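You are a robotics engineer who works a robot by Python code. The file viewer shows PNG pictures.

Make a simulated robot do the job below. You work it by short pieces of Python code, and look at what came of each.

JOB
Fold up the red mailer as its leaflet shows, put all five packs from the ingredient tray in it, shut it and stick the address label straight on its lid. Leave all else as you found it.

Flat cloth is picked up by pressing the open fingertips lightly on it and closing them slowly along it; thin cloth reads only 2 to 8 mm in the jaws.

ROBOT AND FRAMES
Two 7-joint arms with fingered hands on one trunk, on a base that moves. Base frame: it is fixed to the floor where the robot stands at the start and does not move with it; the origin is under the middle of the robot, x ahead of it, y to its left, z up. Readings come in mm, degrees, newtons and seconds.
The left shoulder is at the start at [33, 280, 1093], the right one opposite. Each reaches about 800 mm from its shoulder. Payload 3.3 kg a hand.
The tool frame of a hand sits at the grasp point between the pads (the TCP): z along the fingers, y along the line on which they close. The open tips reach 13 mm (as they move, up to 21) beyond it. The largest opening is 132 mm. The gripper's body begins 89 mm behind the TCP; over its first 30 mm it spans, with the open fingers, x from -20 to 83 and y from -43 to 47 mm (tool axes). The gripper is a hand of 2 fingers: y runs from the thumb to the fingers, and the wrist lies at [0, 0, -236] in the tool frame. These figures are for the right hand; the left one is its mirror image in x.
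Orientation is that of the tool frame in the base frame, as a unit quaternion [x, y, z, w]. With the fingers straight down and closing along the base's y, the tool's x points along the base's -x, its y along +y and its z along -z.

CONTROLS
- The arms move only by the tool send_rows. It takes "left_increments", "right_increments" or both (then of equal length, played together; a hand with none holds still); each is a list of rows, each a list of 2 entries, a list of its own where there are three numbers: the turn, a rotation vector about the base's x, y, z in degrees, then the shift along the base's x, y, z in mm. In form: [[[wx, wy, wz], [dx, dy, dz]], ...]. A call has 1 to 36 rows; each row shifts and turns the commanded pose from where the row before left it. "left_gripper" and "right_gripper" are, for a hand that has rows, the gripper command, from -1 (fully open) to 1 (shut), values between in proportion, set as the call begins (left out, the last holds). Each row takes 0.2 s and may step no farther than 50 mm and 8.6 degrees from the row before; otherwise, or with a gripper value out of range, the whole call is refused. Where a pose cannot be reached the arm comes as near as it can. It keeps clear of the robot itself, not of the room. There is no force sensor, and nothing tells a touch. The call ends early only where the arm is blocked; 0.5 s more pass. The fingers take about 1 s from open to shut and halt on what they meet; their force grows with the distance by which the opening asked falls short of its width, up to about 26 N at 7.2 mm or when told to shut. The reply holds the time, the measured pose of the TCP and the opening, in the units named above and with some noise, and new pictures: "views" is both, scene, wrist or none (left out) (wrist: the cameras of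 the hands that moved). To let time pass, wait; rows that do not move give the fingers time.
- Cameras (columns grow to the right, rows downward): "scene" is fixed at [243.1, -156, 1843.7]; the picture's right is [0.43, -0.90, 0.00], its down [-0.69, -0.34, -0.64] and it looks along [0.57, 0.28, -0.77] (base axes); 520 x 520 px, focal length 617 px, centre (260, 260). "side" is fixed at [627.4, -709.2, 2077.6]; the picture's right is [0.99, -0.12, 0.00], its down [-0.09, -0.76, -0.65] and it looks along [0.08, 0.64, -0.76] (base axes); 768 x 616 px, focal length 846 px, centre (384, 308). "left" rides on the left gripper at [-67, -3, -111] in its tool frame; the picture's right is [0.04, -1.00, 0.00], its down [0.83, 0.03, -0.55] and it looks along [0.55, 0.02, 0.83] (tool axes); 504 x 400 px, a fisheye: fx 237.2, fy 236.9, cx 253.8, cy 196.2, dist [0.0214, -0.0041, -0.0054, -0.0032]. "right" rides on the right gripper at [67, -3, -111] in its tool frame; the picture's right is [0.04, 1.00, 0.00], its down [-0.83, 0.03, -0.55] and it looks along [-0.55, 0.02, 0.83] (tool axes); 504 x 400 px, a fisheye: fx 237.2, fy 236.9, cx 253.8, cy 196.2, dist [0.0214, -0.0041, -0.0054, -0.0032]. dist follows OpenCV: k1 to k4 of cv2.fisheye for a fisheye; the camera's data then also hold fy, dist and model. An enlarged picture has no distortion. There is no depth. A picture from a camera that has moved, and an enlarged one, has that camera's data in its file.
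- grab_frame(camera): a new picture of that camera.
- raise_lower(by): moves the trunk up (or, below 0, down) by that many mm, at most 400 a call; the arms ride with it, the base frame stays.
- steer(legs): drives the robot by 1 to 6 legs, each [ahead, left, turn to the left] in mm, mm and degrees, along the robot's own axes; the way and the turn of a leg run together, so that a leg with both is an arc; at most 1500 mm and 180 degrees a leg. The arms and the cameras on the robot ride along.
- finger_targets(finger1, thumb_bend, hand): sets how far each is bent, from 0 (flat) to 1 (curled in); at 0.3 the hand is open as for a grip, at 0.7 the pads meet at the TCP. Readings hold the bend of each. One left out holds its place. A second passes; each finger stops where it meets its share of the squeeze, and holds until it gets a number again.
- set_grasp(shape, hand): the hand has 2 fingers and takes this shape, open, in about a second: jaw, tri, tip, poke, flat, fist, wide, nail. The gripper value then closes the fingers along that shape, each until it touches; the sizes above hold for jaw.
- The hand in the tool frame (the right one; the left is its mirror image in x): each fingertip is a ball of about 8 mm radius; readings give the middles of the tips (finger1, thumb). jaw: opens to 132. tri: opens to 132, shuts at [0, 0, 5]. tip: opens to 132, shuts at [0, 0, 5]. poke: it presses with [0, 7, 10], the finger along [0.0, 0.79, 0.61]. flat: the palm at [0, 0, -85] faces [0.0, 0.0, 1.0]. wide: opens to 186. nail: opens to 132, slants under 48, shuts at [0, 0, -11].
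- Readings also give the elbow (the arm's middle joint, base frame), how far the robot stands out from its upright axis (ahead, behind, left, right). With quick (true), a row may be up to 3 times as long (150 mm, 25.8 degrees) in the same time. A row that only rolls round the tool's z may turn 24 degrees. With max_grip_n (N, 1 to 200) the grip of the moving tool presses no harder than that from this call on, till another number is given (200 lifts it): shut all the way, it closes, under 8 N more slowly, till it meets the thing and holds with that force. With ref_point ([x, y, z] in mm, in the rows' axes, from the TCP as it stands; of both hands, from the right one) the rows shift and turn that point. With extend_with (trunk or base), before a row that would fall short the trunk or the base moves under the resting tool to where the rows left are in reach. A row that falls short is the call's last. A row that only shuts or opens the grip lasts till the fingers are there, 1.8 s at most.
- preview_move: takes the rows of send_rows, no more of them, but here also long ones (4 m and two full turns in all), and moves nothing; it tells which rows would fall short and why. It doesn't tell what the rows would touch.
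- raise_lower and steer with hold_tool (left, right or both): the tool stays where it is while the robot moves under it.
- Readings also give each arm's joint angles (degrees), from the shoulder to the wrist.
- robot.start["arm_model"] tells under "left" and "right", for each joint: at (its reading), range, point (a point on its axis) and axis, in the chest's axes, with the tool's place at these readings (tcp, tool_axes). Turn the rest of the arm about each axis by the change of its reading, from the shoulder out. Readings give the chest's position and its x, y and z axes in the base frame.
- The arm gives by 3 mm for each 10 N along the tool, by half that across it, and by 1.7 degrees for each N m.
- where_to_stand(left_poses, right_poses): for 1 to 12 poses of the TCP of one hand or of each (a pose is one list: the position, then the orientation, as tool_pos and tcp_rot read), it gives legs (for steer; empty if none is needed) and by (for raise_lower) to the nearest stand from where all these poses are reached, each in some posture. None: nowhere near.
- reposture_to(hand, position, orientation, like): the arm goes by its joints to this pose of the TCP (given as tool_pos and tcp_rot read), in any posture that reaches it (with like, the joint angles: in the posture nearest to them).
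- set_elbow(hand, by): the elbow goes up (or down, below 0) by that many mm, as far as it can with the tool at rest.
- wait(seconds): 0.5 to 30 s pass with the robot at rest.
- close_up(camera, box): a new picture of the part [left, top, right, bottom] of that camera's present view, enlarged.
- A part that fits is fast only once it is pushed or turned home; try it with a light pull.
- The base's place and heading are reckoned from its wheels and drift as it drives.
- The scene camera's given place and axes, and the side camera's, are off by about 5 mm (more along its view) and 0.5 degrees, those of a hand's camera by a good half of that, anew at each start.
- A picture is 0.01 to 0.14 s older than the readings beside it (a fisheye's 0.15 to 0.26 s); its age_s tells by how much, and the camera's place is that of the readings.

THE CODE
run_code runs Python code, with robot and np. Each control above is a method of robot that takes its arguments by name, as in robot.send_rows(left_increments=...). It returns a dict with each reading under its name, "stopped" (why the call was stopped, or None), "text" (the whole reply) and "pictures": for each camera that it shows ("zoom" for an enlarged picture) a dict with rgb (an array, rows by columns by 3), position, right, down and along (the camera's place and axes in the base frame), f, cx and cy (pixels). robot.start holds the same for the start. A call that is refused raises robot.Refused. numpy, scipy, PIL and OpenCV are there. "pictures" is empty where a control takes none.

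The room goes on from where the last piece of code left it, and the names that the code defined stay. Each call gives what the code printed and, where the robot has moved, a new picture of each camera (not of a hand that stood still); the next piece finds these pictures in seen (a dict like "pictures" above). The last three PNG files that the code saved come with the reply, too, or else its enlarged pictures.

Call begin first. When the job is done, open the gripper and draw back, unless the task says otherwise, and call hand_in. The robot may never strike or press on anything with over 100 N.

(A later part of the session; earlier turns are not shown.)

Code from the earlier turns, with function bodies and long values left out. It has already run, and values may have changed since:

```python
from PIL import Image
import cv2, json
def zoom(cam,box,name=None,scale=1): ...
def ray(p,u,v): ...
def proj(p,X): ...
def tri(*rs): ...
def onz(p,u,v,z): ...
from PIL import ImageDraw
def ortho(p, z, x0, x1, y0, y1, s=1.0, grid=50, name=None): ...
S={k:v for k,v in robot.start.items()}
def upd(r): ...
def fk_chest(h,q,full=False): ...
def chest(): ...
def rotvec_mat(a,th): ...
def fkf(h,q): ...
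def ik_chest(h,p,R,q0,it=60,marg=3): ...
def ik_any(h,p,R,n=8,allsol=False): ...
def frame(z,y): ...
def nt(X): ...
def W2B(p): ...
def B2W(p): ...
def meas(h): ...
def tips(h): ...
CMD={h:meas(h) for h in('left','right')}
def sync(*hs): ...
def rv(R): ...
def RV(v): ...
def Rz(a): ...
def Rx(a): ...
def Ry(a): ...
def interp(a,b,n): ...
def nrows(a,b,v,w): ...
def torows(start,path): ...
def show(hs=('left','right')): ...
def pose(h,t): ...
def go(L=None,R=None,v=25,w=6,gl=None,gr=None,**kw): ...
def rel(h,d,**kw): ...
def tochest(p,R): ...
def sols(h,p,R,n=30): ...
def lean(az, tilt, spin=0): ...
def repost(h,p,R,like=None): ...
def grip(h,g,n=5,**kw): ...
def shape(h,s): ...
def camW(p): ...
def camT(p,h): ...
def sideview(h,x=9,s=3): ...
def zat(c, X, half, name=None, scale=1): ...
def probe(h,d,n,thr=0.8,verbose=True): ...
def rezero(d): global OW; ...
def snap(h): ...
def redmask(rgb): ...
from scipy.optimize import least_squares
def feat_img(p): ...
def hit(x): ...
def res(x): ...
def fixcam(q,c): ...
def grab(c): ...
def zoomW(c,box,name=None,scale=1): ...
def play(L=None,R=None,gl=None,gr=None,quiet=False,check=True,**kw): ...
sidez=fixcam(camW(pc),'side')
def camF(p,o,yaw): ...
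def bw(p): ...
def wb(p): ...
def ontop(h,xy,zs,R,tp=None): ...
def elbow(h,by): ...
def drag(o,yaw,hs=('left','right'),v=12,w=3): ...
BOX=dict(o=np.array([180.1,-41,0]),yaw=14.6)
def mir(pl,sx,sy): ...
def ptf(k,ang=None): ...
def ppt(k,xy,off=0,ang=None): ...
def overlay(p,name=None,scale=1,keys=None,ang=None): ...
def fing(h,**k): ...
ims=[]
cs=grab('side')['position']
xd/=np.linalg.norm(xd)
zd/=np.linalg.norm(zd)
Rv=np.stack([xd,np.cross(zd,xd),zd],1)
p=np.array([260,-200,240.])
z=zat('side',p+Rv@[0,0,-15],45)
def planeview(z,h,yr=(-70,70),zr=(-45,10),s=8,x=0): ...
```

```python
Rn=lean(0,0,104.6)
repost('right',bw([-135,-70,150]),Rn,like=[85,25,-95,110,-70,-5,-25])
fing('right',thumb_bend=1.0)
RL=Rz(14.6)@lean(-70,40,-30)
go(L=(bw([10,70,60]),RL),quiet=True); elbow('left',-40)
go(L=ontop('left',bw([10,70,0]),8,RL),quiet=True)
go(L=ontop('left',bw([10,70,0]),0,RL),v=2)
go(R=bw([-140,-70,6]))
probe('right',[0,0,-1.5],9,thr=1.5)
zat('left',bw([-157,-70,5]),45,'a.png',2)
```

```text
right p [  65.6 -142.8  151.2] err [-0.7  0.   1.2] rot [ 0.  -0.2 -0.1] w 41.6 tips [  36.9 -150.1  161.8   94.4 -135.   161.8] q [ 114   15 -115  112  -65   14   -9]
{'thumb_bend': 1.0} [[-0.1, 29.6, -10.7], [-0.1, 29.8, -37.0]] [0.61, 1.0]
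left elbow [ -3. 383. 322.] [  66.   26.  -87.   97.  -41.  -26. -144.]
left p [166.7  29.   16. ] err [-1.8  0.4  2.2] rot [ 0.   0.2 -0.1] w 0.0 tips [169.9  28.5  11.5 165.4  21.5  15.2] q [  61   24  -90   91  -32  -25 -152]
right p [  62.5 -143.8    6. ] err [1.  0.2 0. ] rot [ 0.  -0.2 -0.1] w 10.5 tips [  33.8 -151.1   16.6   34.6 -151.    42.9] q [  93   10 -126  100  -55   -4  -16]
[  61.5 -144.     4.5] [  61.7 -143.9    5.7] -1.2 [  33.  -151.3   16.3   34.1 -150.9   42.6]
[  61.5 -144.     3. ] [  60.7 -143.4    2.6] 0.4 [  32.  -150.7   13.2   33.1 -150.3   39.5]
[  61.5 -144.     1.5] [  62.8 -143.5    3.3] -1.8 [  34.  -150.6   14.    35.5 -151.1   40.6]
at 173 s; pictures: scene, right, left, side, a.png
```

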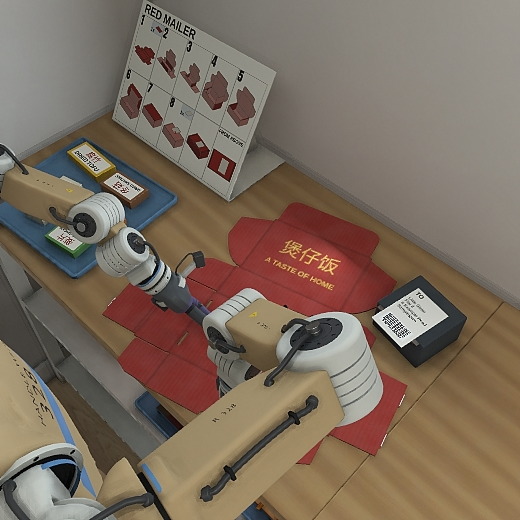

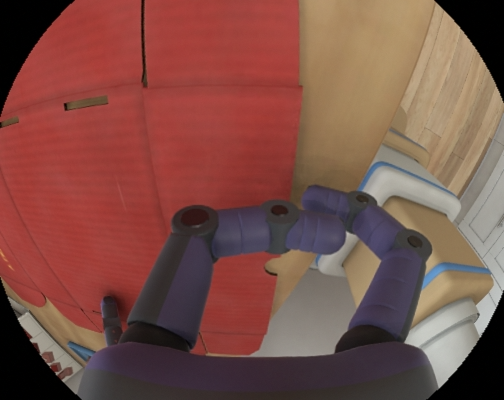

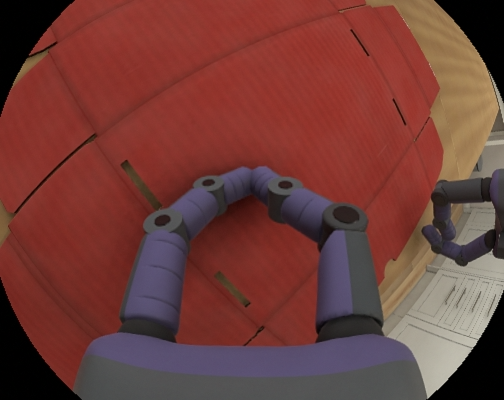

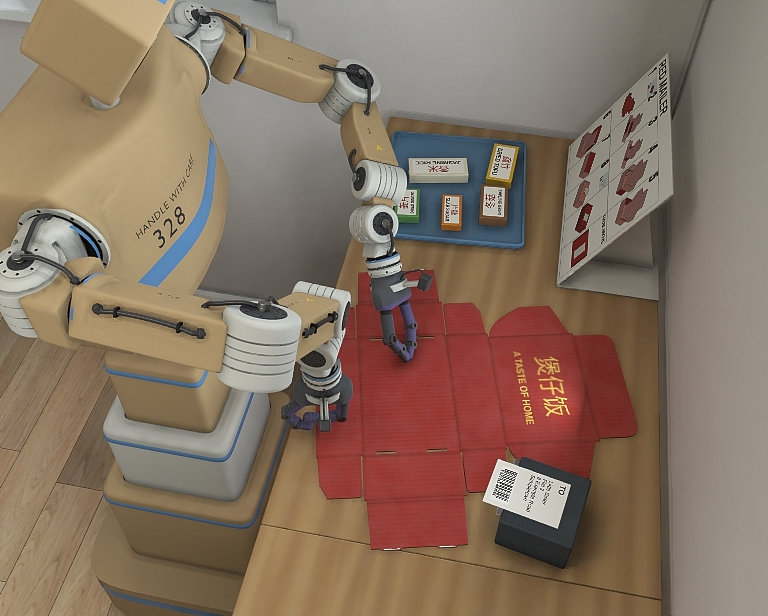

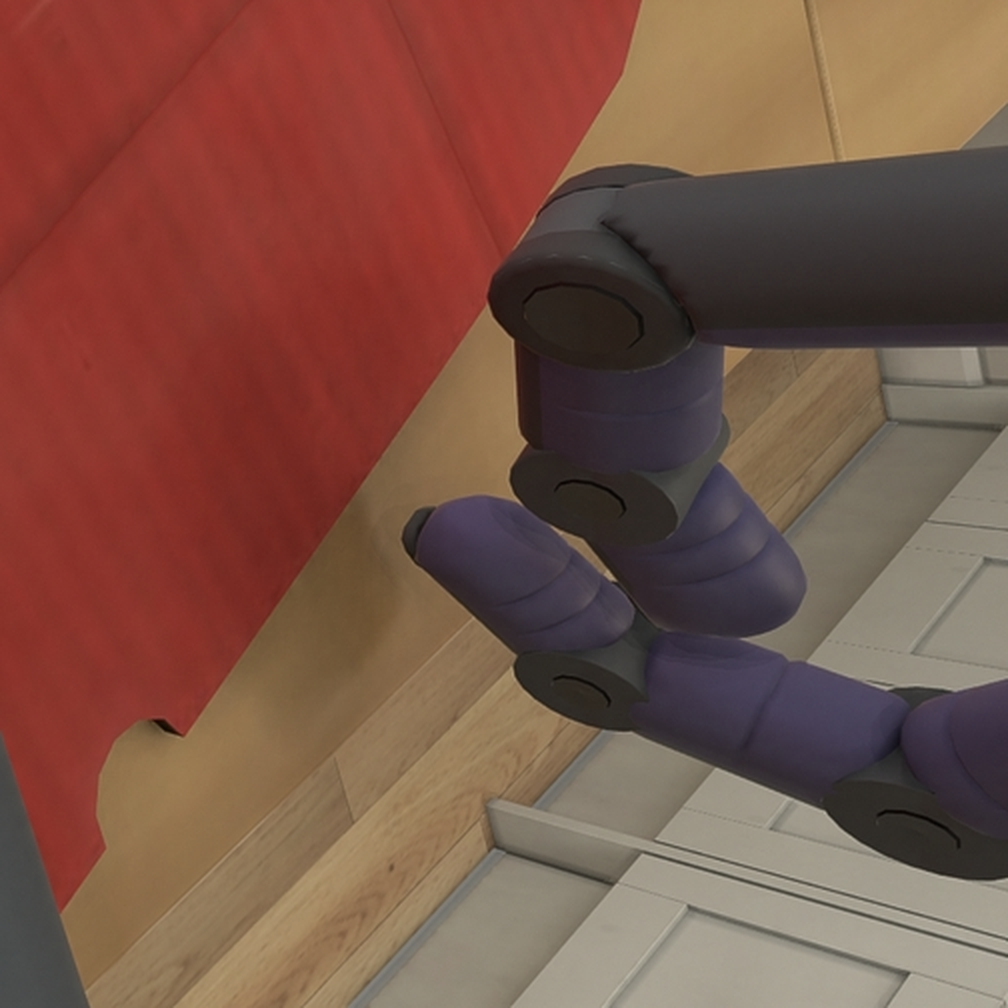

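```python
go(R=bw([-140,-70,-4.5]),v=2)
go(R=bw([-131,-70,-4.5]),v=2)
zat('left',bw([-157,-70,5]),40,'a.png',2)
print(wb(tips('right')))
```

```text
right p [  62.  -143.4   -4.9] err [ 0.6  0.6 -0.4] rot [-0.1 -0.1 -0.1] w 10.3 tips [  33.3 -150.7    5.8   34.7 -149.8   31.9] q [  92   10 -126   99  -54   -4  -16]
right p [  70.3 -141.7   -4.8] err [ 0.1  0.  -0.3] rot [-0.1 -0.1 -0.1] w 10.7 tips [  40.5 -149.4    7.    43.  -148.1   32. ] q [  90   10 -124   96  -56   -4  -19]
[[-161.7  -69.9    7. ]
 [-158.9  -69.3   32. ]]
at 175 s; pictures: scene, right, side, a.png
```

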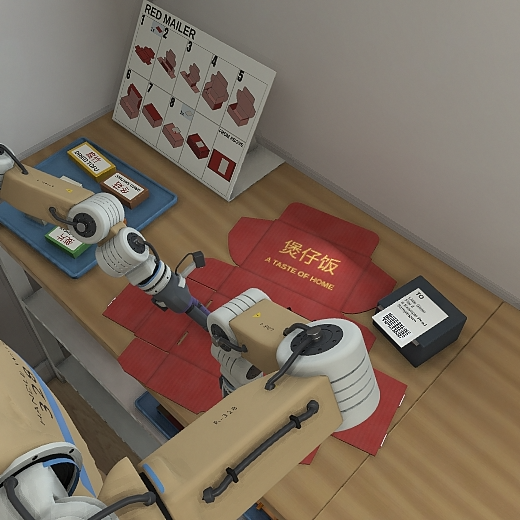

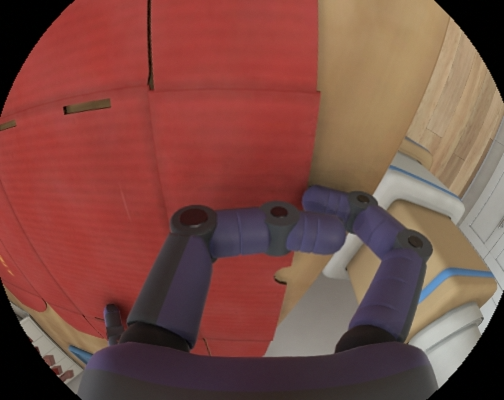

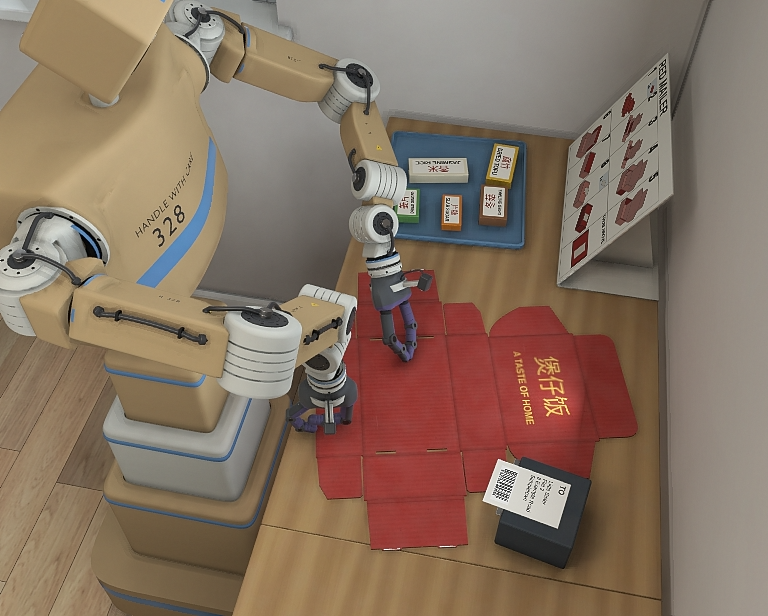

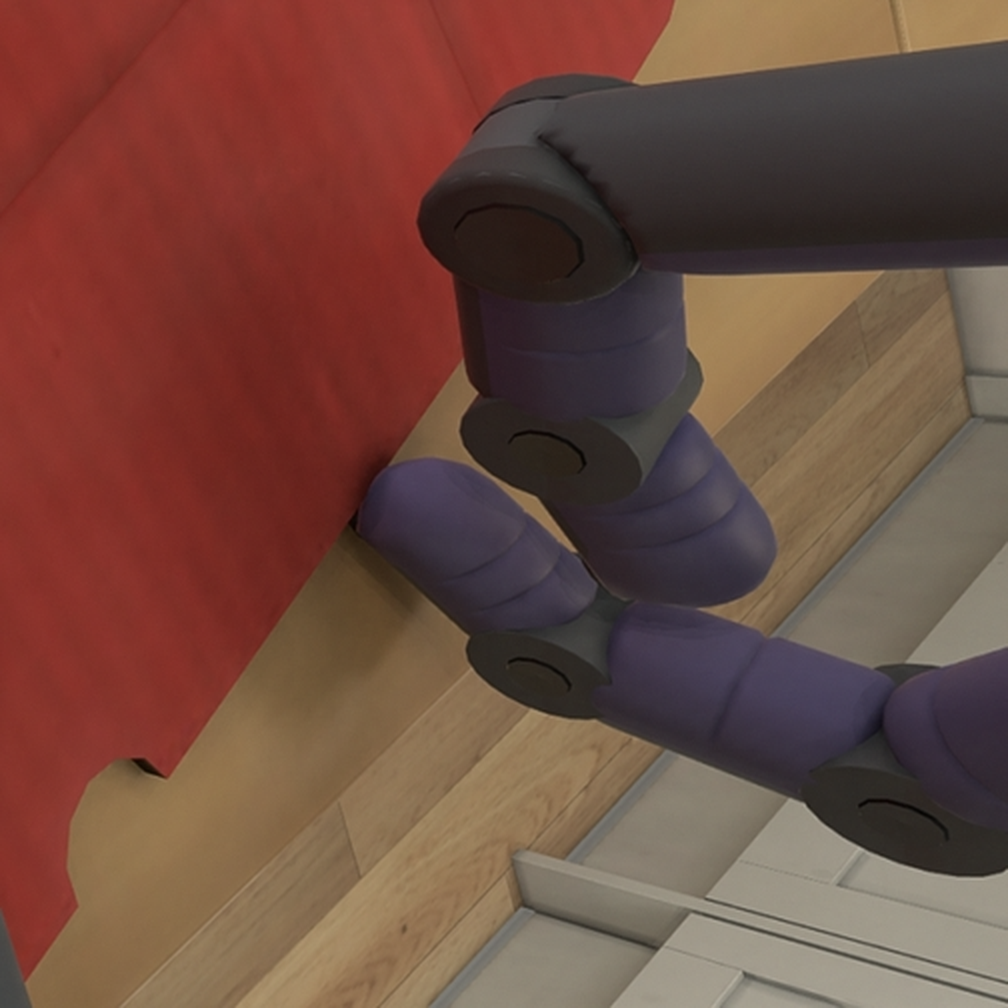

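```python
go(R=bw([-128,-70,-4.5]),v=1.5); print(wb(tips('right')),S['right_fingertips'])
zat('left',bw([-157,-70,5]),40,'a.png',2)
def arc(h,hp,ax,a0,a1,step=3,turn=0.0):
    # carry the commanded pose about a hinge (box frame); turn = share of the angle that the hand itself turns
    n=int(np.ceil(abs(a1-a0)/step)); hp=bw(hp); ax=Rz(BOX['yaw'])@np.array(ax,float); p,R=CMD[h]; out=[]
    tp=np.array(TIP[h],float); t0=p+R@tp
    for k in range(1,n+1):
        a=(a1-a0)*k/n; Rk=RV(ax*a*turn)@R; out.append((hp+RV(ax*a)@(t0-hp)-Rk@tp,Rk))
    return out
TIP={'right':[0,25,-3],'left':[0,0,5]}
play(R=arc('right',[-80,0,1],[0,1,0],0,12,step=1.5)); print(wb(tips('right')),S['right_fingertips'])
zat('left',bw([-157,-70,15]),40,'b.png',2)
```

```text
right p [  72.9 -139.9   -4. ] err [-0.2  1.1  0.5] rot [-0.1  0.1 -0.1] w 10.9 tips [  41.8 -148.3    7.8   45.7 -146.3   32.8] q [  90   10 -124   95  -56   -3  -20]
[[-160.1  -69.1    7.8]
 [-155.9  -68.2   32.8]] [[0.3, 32.2, -11.8], [-0.6, 28.0, -36.8]]
right p [  74.4 -140.    11.4] err [0.3 0.7 0.7] rot [-0.1 -0.2 -0.1] w 10.9 tips [  45.4 -147.8   22.4   47.  -146.3   48.1] q [  92   10 -123   97  -58   -2  -18]
[[-156.5  -69.5   22.4]
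 [-154.6  -68.6   48.1]] [[0.3, 30.0, -11.1], [-0.6, 28.0, -36.8]]
at 178 s; pictures: scene, right, side, a.png, b.png
```

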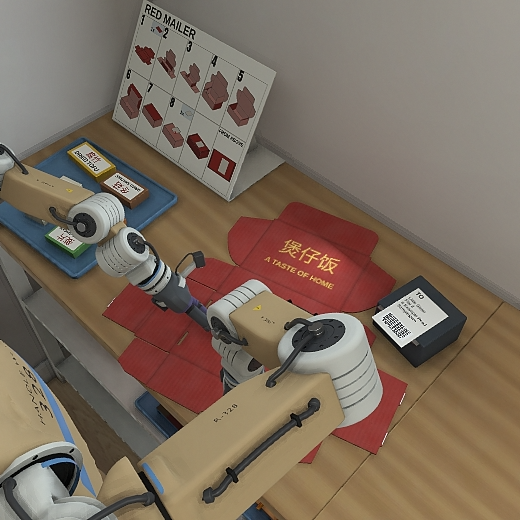

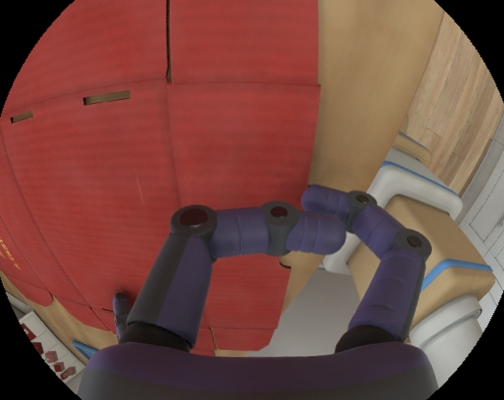

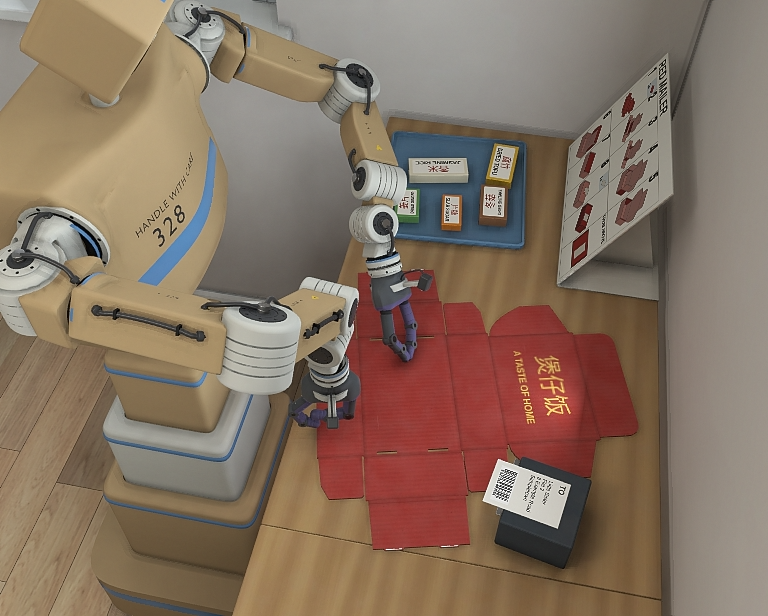

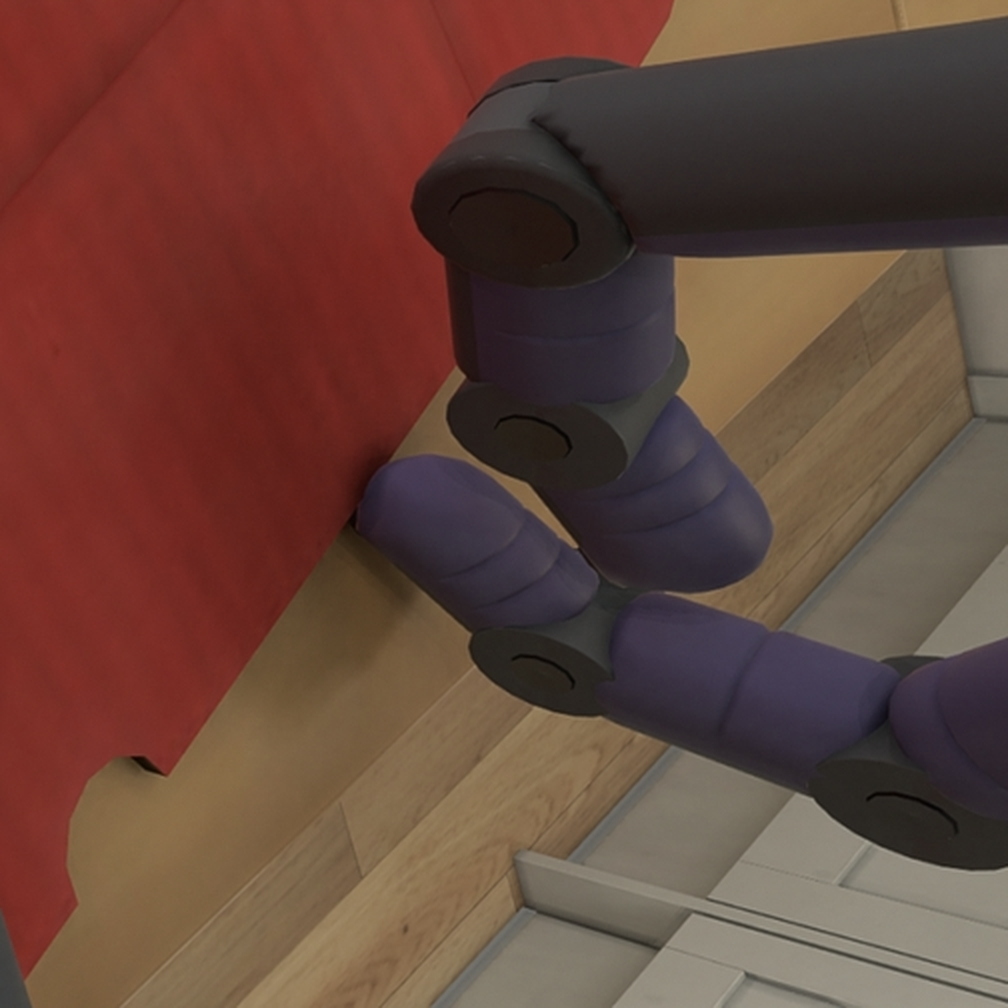

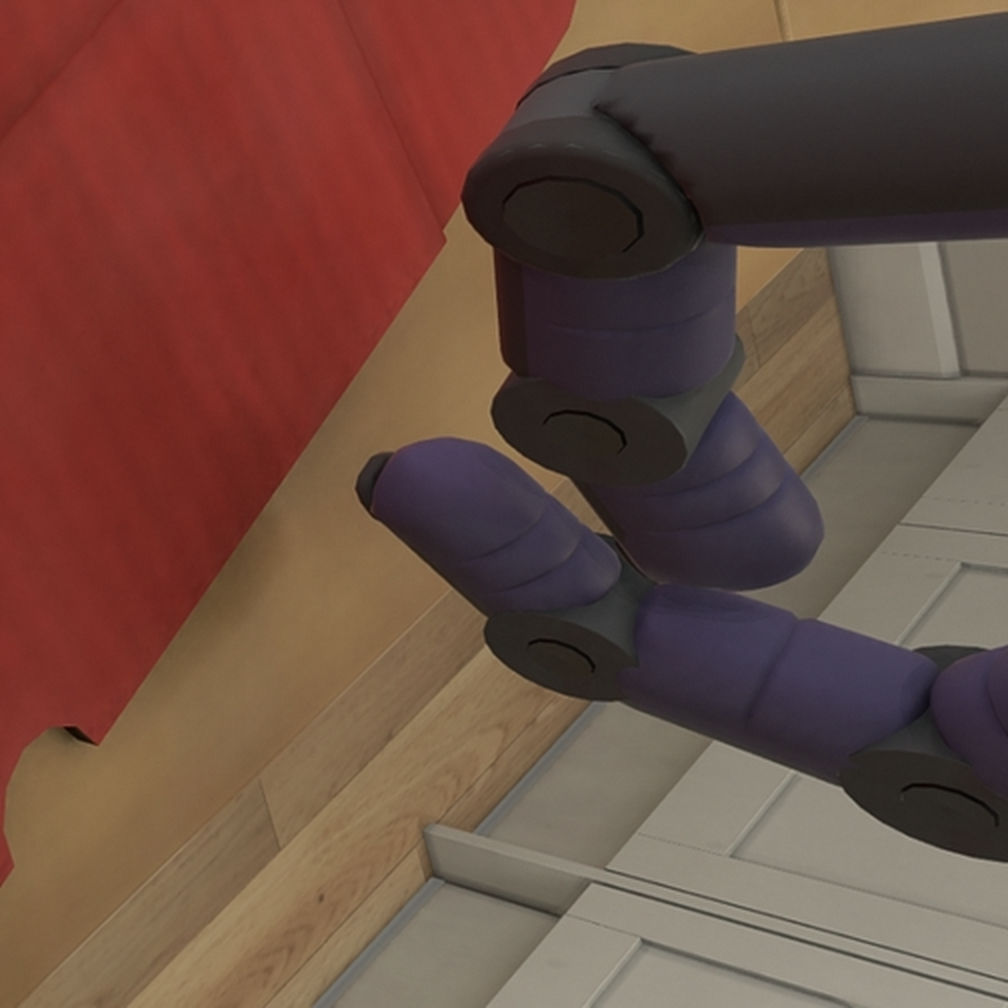

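```python
def fitflat(p=None,pts=None):
    # rigid fit of the blank's pose from flat features (matched against the first side picture)
    p=p or zoomW('side',[280,250,660,600])
    def fi(q):
        im=np.array(ortho(q,2,-200,420,-320,320,2,grid=0)).astype(np.float32)
        return cv2.GaussianBlur((im[...,1]-im[...,0])/(im[...,0]+im[...,1]+1),(0,0),1.5)
    global REFB
    if 'REFB' not in globals(): REFB=fi(camF(sidez,[180.1,-41,0],14.6))
    f=fi(camF(p,BOX['o'],BOX['yaw']));A=[];B=[]
    for x,y in pts or [(sx*a,sy*b) for sx in(1,-1) for sy in(1,-1) for a,b in[(26,117),(59,117),(80,122),(75,284),(81,200),(138,197)]]+[(240,40),(240,-40),(200,60),(200,-60),(-155,0),(280,182),(305,113),(305,-113)]:
        u=int((320-y)*2);v=int((420-x)*2);r_=22;s_=40
        w=f[v-r_-s_:v+r_+s_+1,u-r_-s_:u+r_+s_+1]
        if w.shape!=(2*(r_+s_)+1,)*2: continue
        _,mx,_,(a,b)=cv2.minMaxLoc(cv2.matchTemplate(w,REFB[v-r_:v+r_+1,u-r_:u+r_+1],cv2.TM_CCOEFF_NORMED))
        if mx>0.85: A.append((x,y));B.append((x-(b-s_)/2,y-(a-s_)/2))
    A=np.array(A,float);B=np.array(B,float)
    f_=lambda x:(A@Rz(x[2])[:2,:2].T+x[:2]-B).ravel()
    s=least_squares(f_,[0,0,0.],loss='cauchy',f_scale=1)
    BOX['o']=bw([s.x[0],s.x[1],0]);BOX['yaw']+=s.x[2]; print('fit',len(A),'med res',np.median(abs(f_(s.x))).round(2),BOX)
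fitflat()
```

```text
fit 26 med res 0.17 {'o': array([180.2, -40.8,   0. ]), 'yaw': np.float64(14.82982749948491)}
at 178 s; pictures: 250_zoom.png
```

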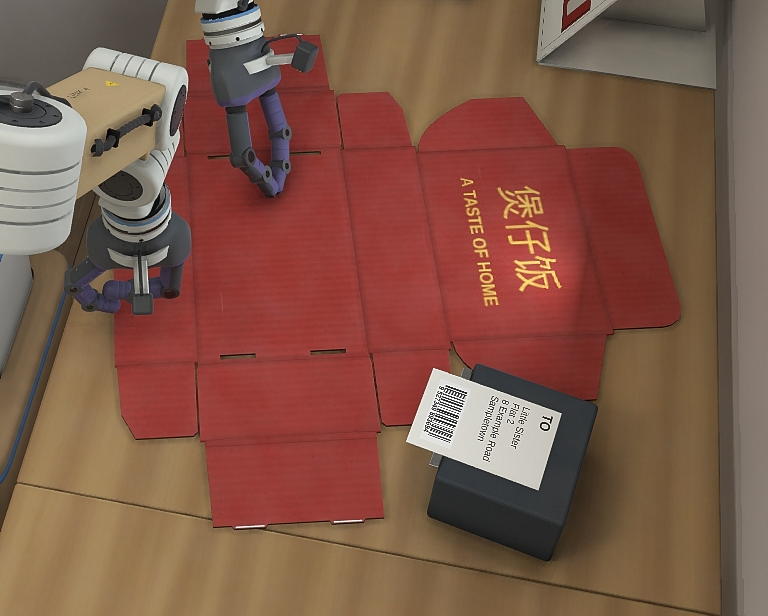

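```python
go(L=ontop('left',bw([10,70,0]),8,RL),quiet=True)
go(L=ontop('left',bw([20,20,0]),8,RL),quiet=True)
go(L=ontop('left',bw([20,20,0]),-2,RL),v=3)
go(R=bw([-142,-45,8]),quiet=True)
go(R=bw([-142,-45,-7]),v=3); print(wb(tips('right')),S['right_fingertips'])
go(R=bw([-130,-45,-7]),v=3); print(wb(tips('right')),S['right_fingertips'])
go(R=bw([-124,-45,-7]),v=3); print(wb(tips('right')),S['right_fingertips'])
zat('left',bw([-157,-45,5]),40,'a.png',2)
```

```text
left p [189.7 -17.5  14.7] err [-2.  -0.9  2.3] rot [ 0.   0.2 -0.1] w 0.0 tips [192.7 -17.9   9.8 188.4 -25.   13.9] q [  62   14  -89   79  -34  -23 -153]
right p [  54.4 -118.7   -4.5] err [-0.1  1.9  2.5] rot [ 0.   0.  -0.1] w 10.0 tips [  26.3 -125.6    7.    28.1 -125.5   32.8] q [  89    6 -122   97  -58   -5  -15]
[[-170.6  -42.6    7. ]
 [-168.8  -43.    32.8]] [[-0.4, 29.0, -11.5], [0.0, 27.2, -37.3]]
right p [  67.  -118.    -5.4] err [ 0.9 -0.4  1.6] rot [-0.2  0.4 -0.1] w 9.9 tips [  37.2 -125.8    6.7   40.9 -124.7   32.1] q [  89    6 -122   93  -58   -3  -17]
[[-160.   -45.5    6.7]
 [-156.1  -45.4   32.1]] [[0.1, 30.9, -11.9], [0.0, 27.2, -37.3]]
right p [  69.8 -116.7   -4.3] err [-2.1 -0.6  2.7] rot [-0.2  0.4 -0.3] w 11.0 tips [  37.1 -125.1    7.    43.6 -123.3   33.2] q [  89    5 -122   92  -58   -2  -18]
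[[-159.9  -44.8    7. ]
 [-153.2  -44.7   33.2]] [[0.1, 33.8, -11.1], [0.0, 27.2, -37.3]]
at 185 s; pictures: scene, right, left, side, a.png
```

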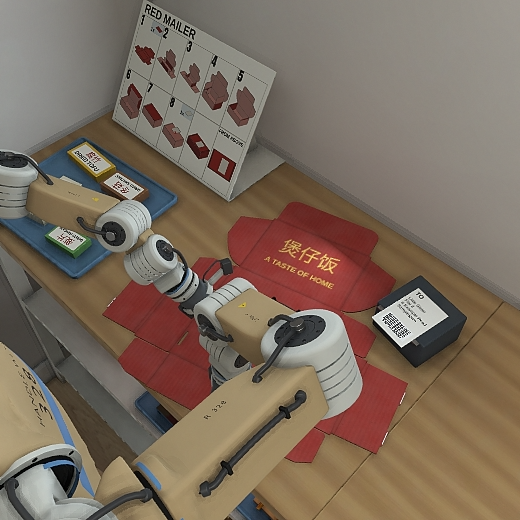

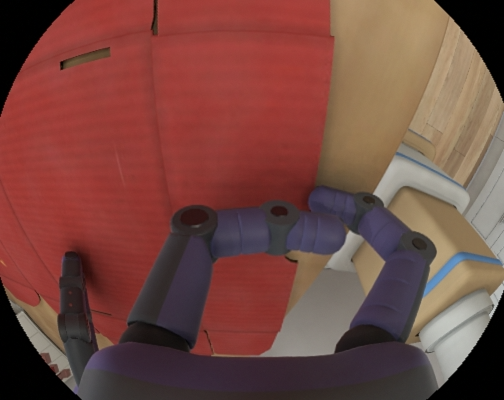

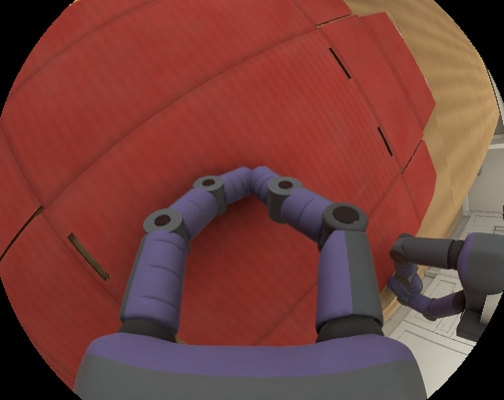

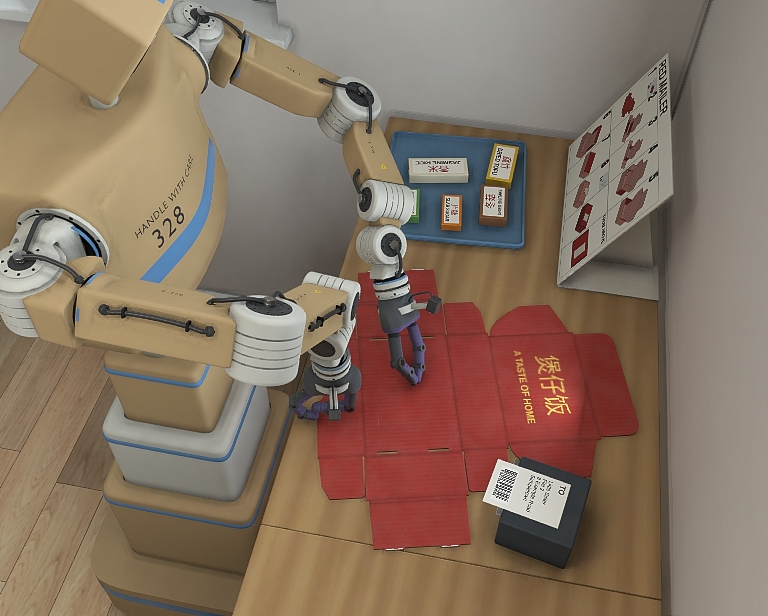

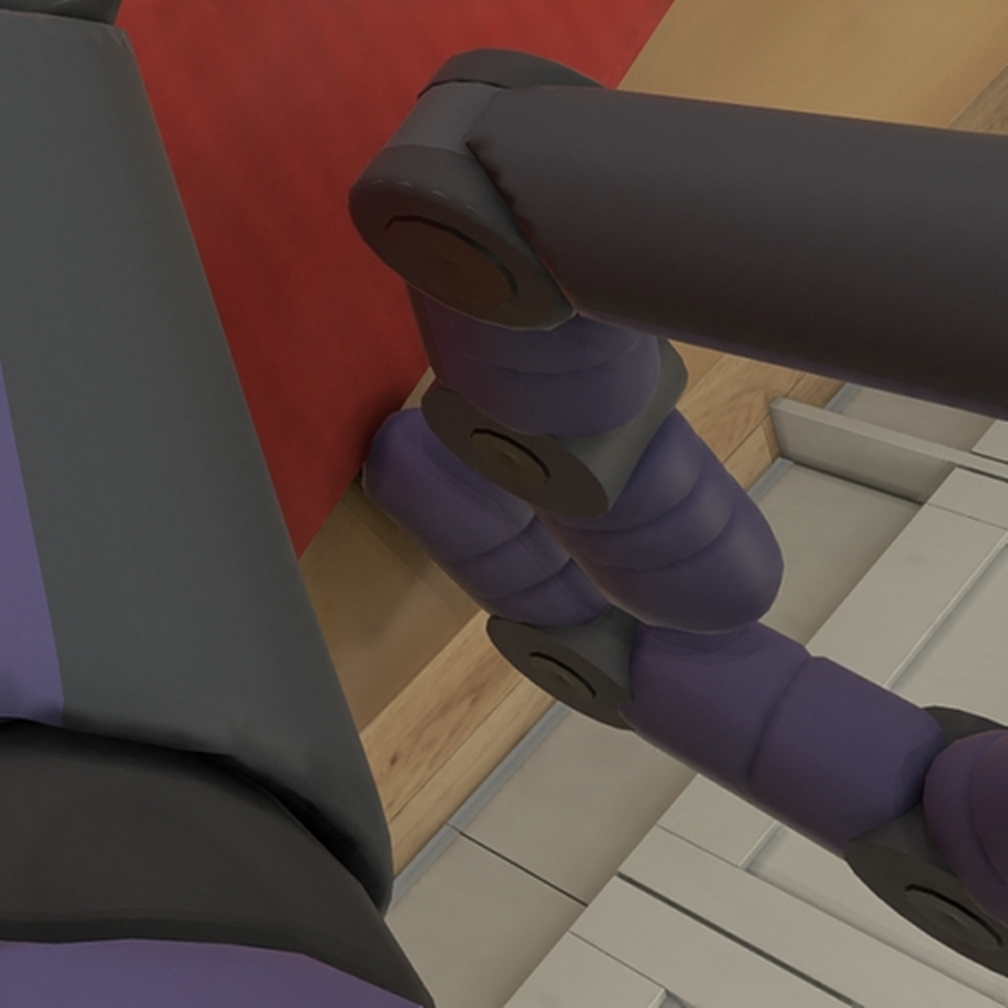

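```python
play(R=arc('right',[-80,0,1],[0,1,0],0,7,step=1.5)); print(wb(tips('right')),S['right_fingertips'])
zat('left',bw([-157,-45,10]),40,'a.png',2)
```

```text
right p [  72.  -115.3    1.3] err [ 0.2  0.8 -0.1] rot [-0.1 -0.1 -0.2] w 12.5 tips [  39.8 -123.5   11.5   45.6 -122.    38.6] q [  90    6 -122   93  -58   -2  -17]
[[-157.   -44.    11.5]
 [-150.9  -44.    38.6]] [[0.0, 33.3, -10.2], [0.0, 27.2, -37.3]]
at 186 s; pictures: scene, right, side, a.png
```

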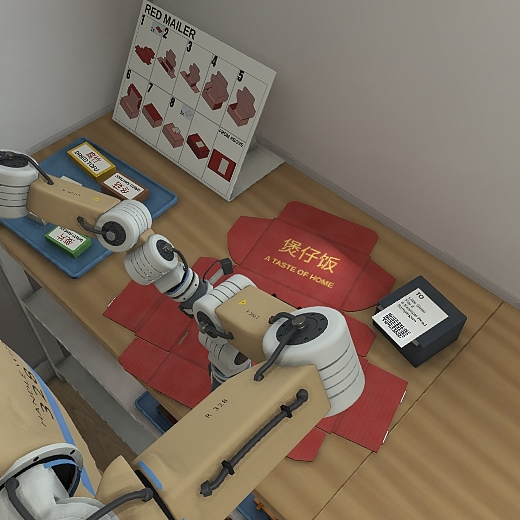

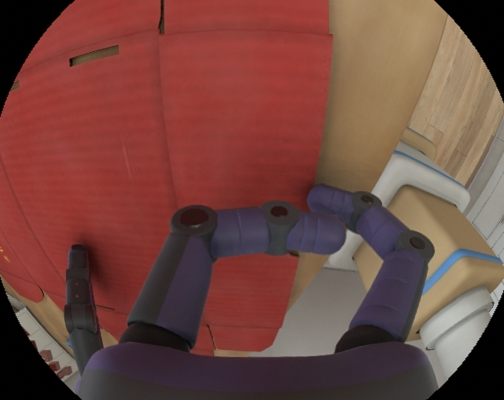

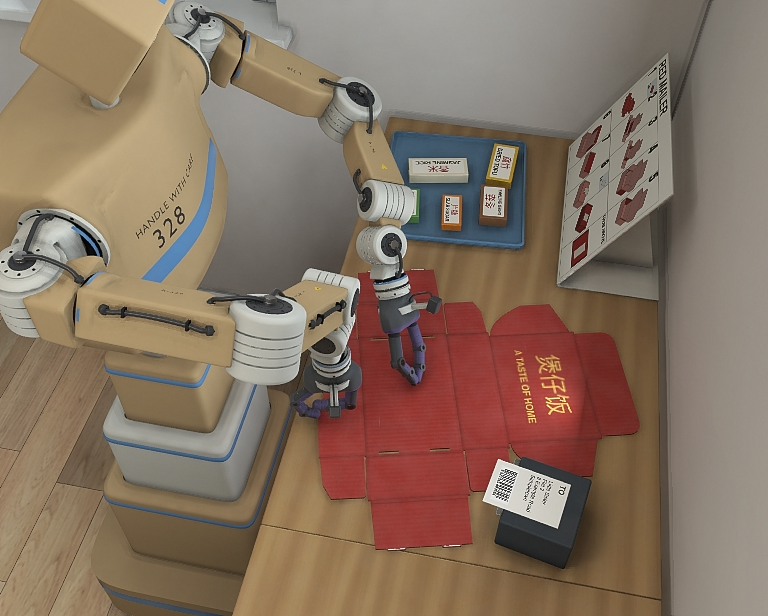

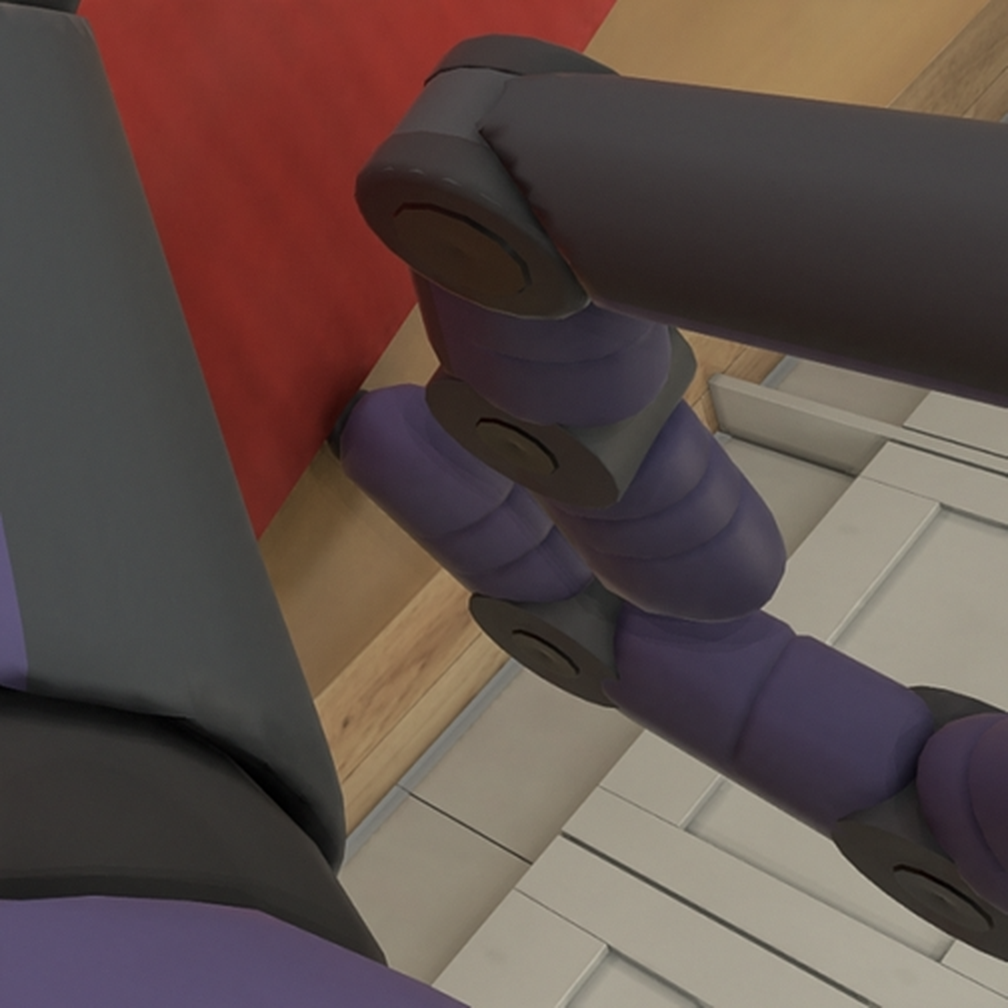

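```python
go(L=CMD['left'][0]+[0,0,50],R=CMD['right'][0]+[-5,0,60],quiet=True)
shape('right','jaw')
fitflat()
RL=Rz(14.8)@lean(-10,35,0);RR=Rz(14.8)@lean(0,40,180)
go(L=(bw([60,245,70]),RL),R=([120,-250,110],lean(20,30,150)),gr=1,gl=1)
go(R=(bw([50,-245,60]),RR)); elbow('right',-40)
go(L=ontop('left',bw([88,245,0]),12,RL,tp=[[0,0,5]]),R=ontop('right',bw([88,-245,0]),12,RR,tp=[[0,0,5]]),v=10)
```

```text
fit 26 med res 0.13 {'o': array([182.3, -39.9,   0. ]), 'yaw': np.float64(15.151985221407354)}
left p [174.2 210.8  72.1] err [-2.  -1.4  2.1] rot [0.  0.3 0.1] w 0.0 tips [176.  214.8  67.7 177.5 204.7  69. ] q [ 77  29 -96 110 -78 -50 -86]
right p [ 120.3 -248.3  111.1] err [0.3 1.7 1.1] rot [-0.3 -0.1 -0. ] w 69.2 tips [ 108.9 -276.3   94.2  145.9 -198.   128.6] q [ 105   49 -125  130  -47  -32  -80]
right p [ 297.7 -263.2   59.7] err [ 3.1  0.2 -0.3] rot [-0.   0.1 -0. ] w 28.8 tips [ 302.4 -265.7   55.7  290.6 -221.6   55.7] q [  90   36 -126   86  -19  -20 -150]
right elbow [ -26. -447.  382.] [  77.   41. -105.   84.  -28.  -24. -162.]
left p [197.6 219.5  27.1] err [-2.8  0.2  2.8] rot [-0.   0.3  0.2] w 0.0 tips [199.3 223.5  22.7 200.9 213.3  24. ] q [  74   30 -101  100  -58  -51 -106]
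right p [ 330.6 -255.2   23.5] err [ 2.4 -1.  -0.5] rot [ 0.2  0.  -0.1] w 0.1 tips [ 335.2 -257.7   19.5  332.2 -249.3   19.8] q [  78   32 -113   69  -21  -16 -160]
at 197 s; pictures: scene, right, left, side, 278_zoom.png
```

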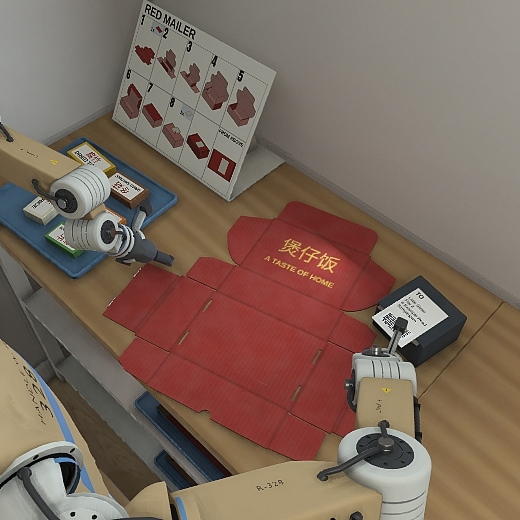

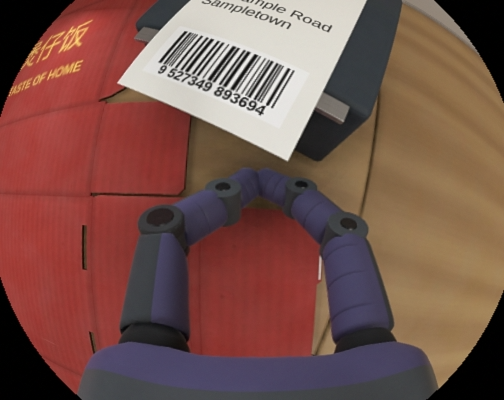

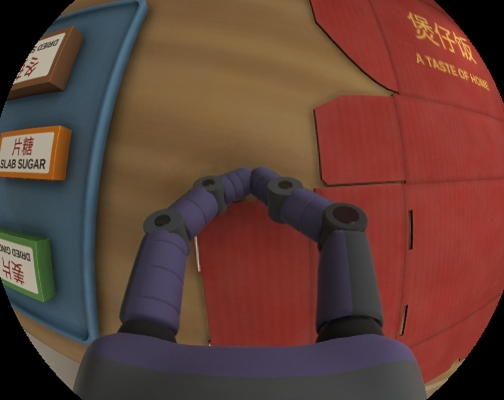

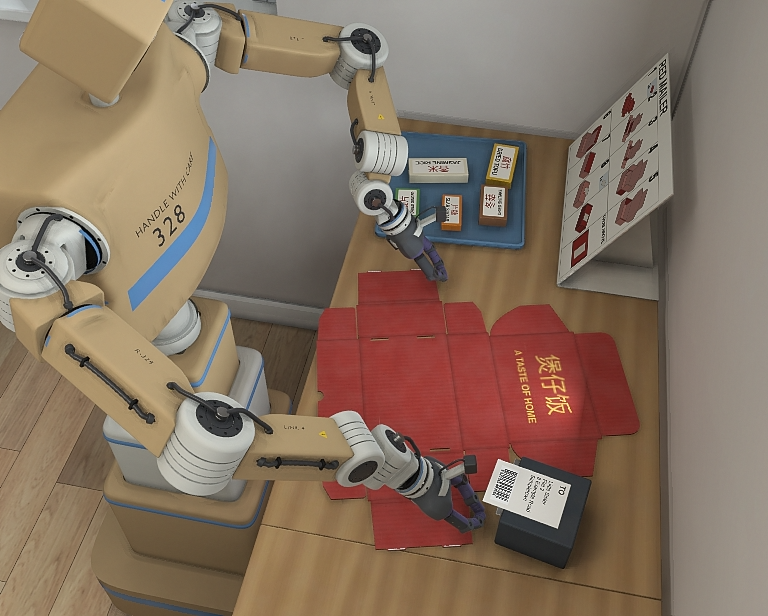

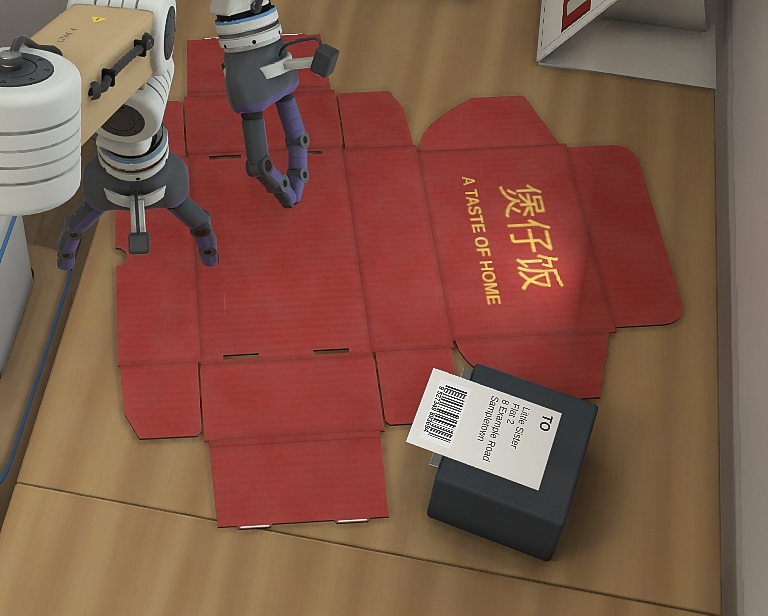

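```python
def trim(*hs):
    for h in hs: CMD[h]=(meas(h)[0],CMD[h][1])
trim('left','right')
go(L=ontop('left',bw([88,245,0]),-2.5,RL,tp=[[0,0,5]]),R=ontop('right',bw([88,-245,0]),-2.5,RR,tp=[[0,0,5]]),v=4)
d=Rz(BOX['yaw'])@[-7,0,0]
go(L=CMD['left'][0]+d,R=CMD['right'][0]+d,v=3)
drag([145,-28],12,v=6,w=1)
fitflat()
```

```text
left p [200.6 220.4  12.3] err [0.3 1.1 2.5] rot [0.  0.1 0.2] w 0.0 tips [202.1 223.7   8.4 204.  214.2   9.2] q [  72   30 -103   97  -52  -51 -110]
right p [ 325.8 -254.1   11.3] err [-2.4  0.2  1.8] rot [ 0.2 -0.1 -0.1] w 0.1 tips [ 330.4 -256.6    7.3  327.4 -248.1    7.6] q [  76   31 -114   68  -19  -16 -161]
left p [196.8 218.5  12.9] err [3.2 1.  3.1] rot [-0.  -0.3  0.3] w 0.0 tips [198.3 221.9   9.  200.2 212.4   9.9] q [  72   30 -103   98  -53  -52 -109]
right p [ 320.8 -255.1   12.2] err [-0.6  1.   2.7] rot [ 0.3 -0.2 -0. ] w 0.1 tips [ 325.5 -257.5    8.2  322.5 -249.1    8.6] q [  76   32 -114   70  -19  -17 -161]
left p [172.8 227.2  12.3] err [ 2.4 -1.2  2.5] rot [-0.  -0.   0.5] w 0.0 tips [173.9 230.4   9.  175.8 220.9   9.2] q [  72   35 -105  105  -50  -54 -111]
right p [ 271.6 -252.6   11.8] err [-0.4 -1.2  2.3] rot [-0.  -0.3  0.2] w 0.1 tips [ 276.1 -255.4    7.9  273.6 -246.8    8.1] q [  76   38 -114   87  -19  -31 -157]
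fit 24 med res 0.21 {'o': array([149.6, -29.8,   0. ]), 'yaw': np.float64(11.528322404345738)}
at 201 s; pictures: scene, right, left, side, 293_zoom.png
```

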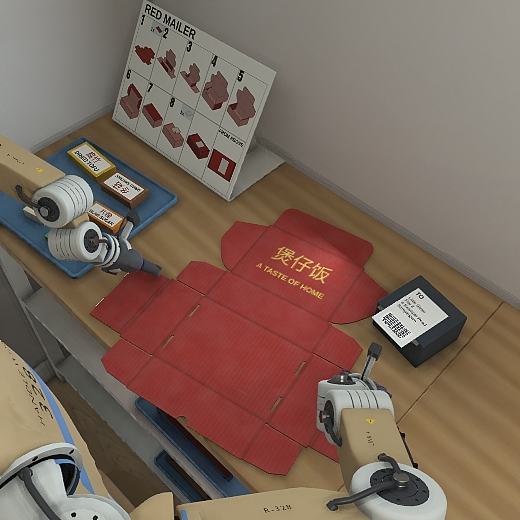

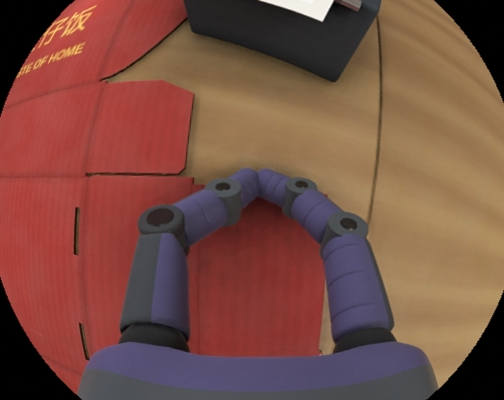

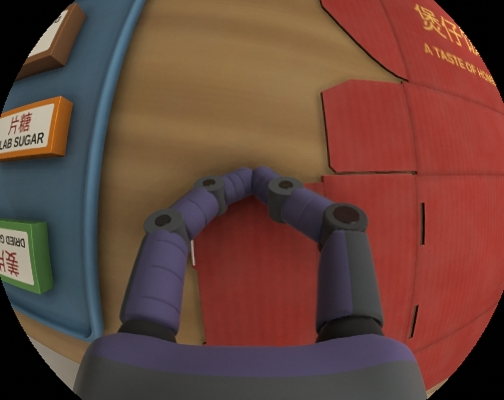

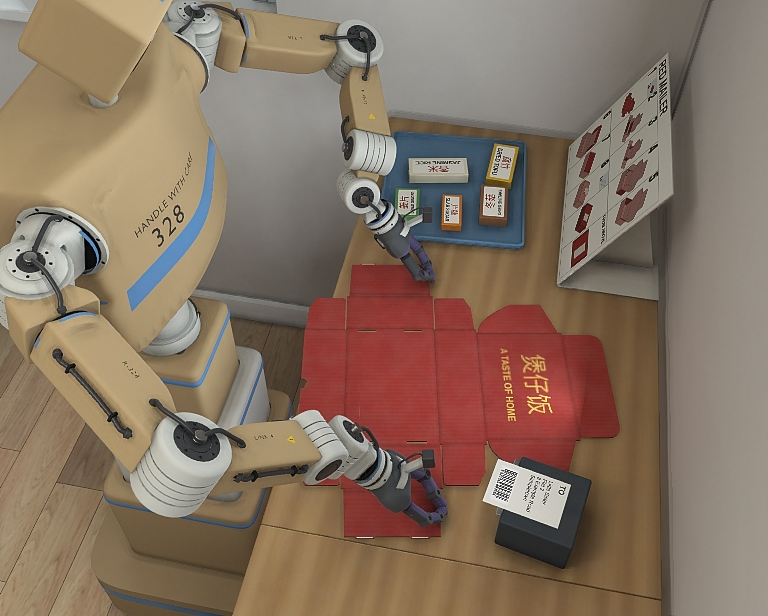

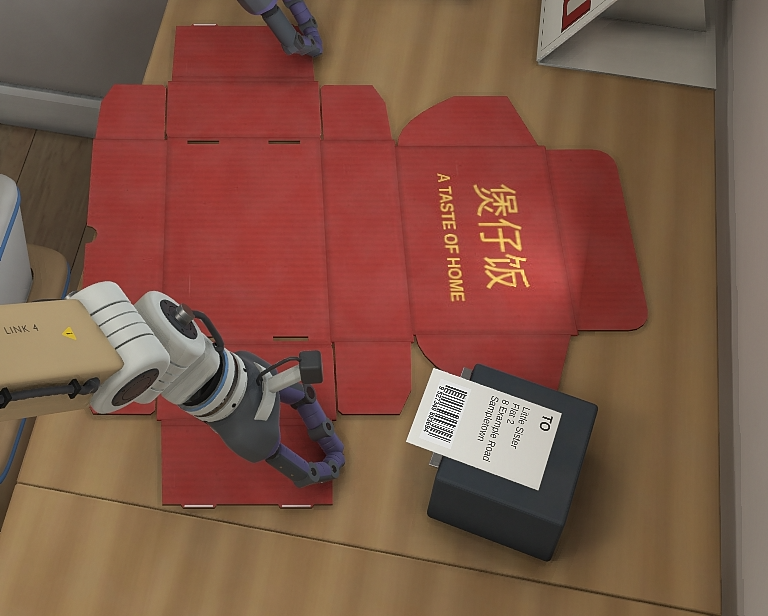

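```python
drag([92,-2],3,v=6,w=1)
go(L=CMD['left'][0]+[4,0,60],R=CMD['right'][0]+[4,0,60],v=15)
fitflat(zoomW('side',[240,230,640,580]))
```

```text
left p [152.7 248.6  11.6] err [ 1.8 -1.6  1.8] rot [ 0.2 -0.1  0.4] w 0.0 tips [154.3 251.6   8.3 154.8 242.    8.5] q [  73   45 -112  112  -33  -51 -131]
right p [ 178.6 -237.7   13.2] err [-1.6  1.6  3.7] rot [-0.  -0.2 -0.1] w 0.1 tips [ 182.7 -241.1    9.3  181.4 -232.3    9.5] q [  72   42 -113  109  -25  -56 -143]
left p [156.8 249.6  68.9] err [ 1.9 -0.7 -0.9] rot [0.3 0.3 0.2] w 0.0 tips [159.4 252.5  64.2 158.8 242.9  65.8] q [  81   46 -107  119  -52  -47 -116]
right p [ 184.6 -238.7   72.2] err [0.4 0.7 2.7] rot [ 0.1 -0.2 -0.1] w 0.1 tips [ 188.7 -242.1   68.3  187.4 -233.2   68.5] q [  78   43 -104  116  -50  -54 -126]
fit 24 med res 0.22 {'o': array([91.2, -1.9,  0. ]), 'yaw': np.float64(3.212990766101891)}
at 205 s; pictures: scene, right, left, side, 300_zoom.png
```

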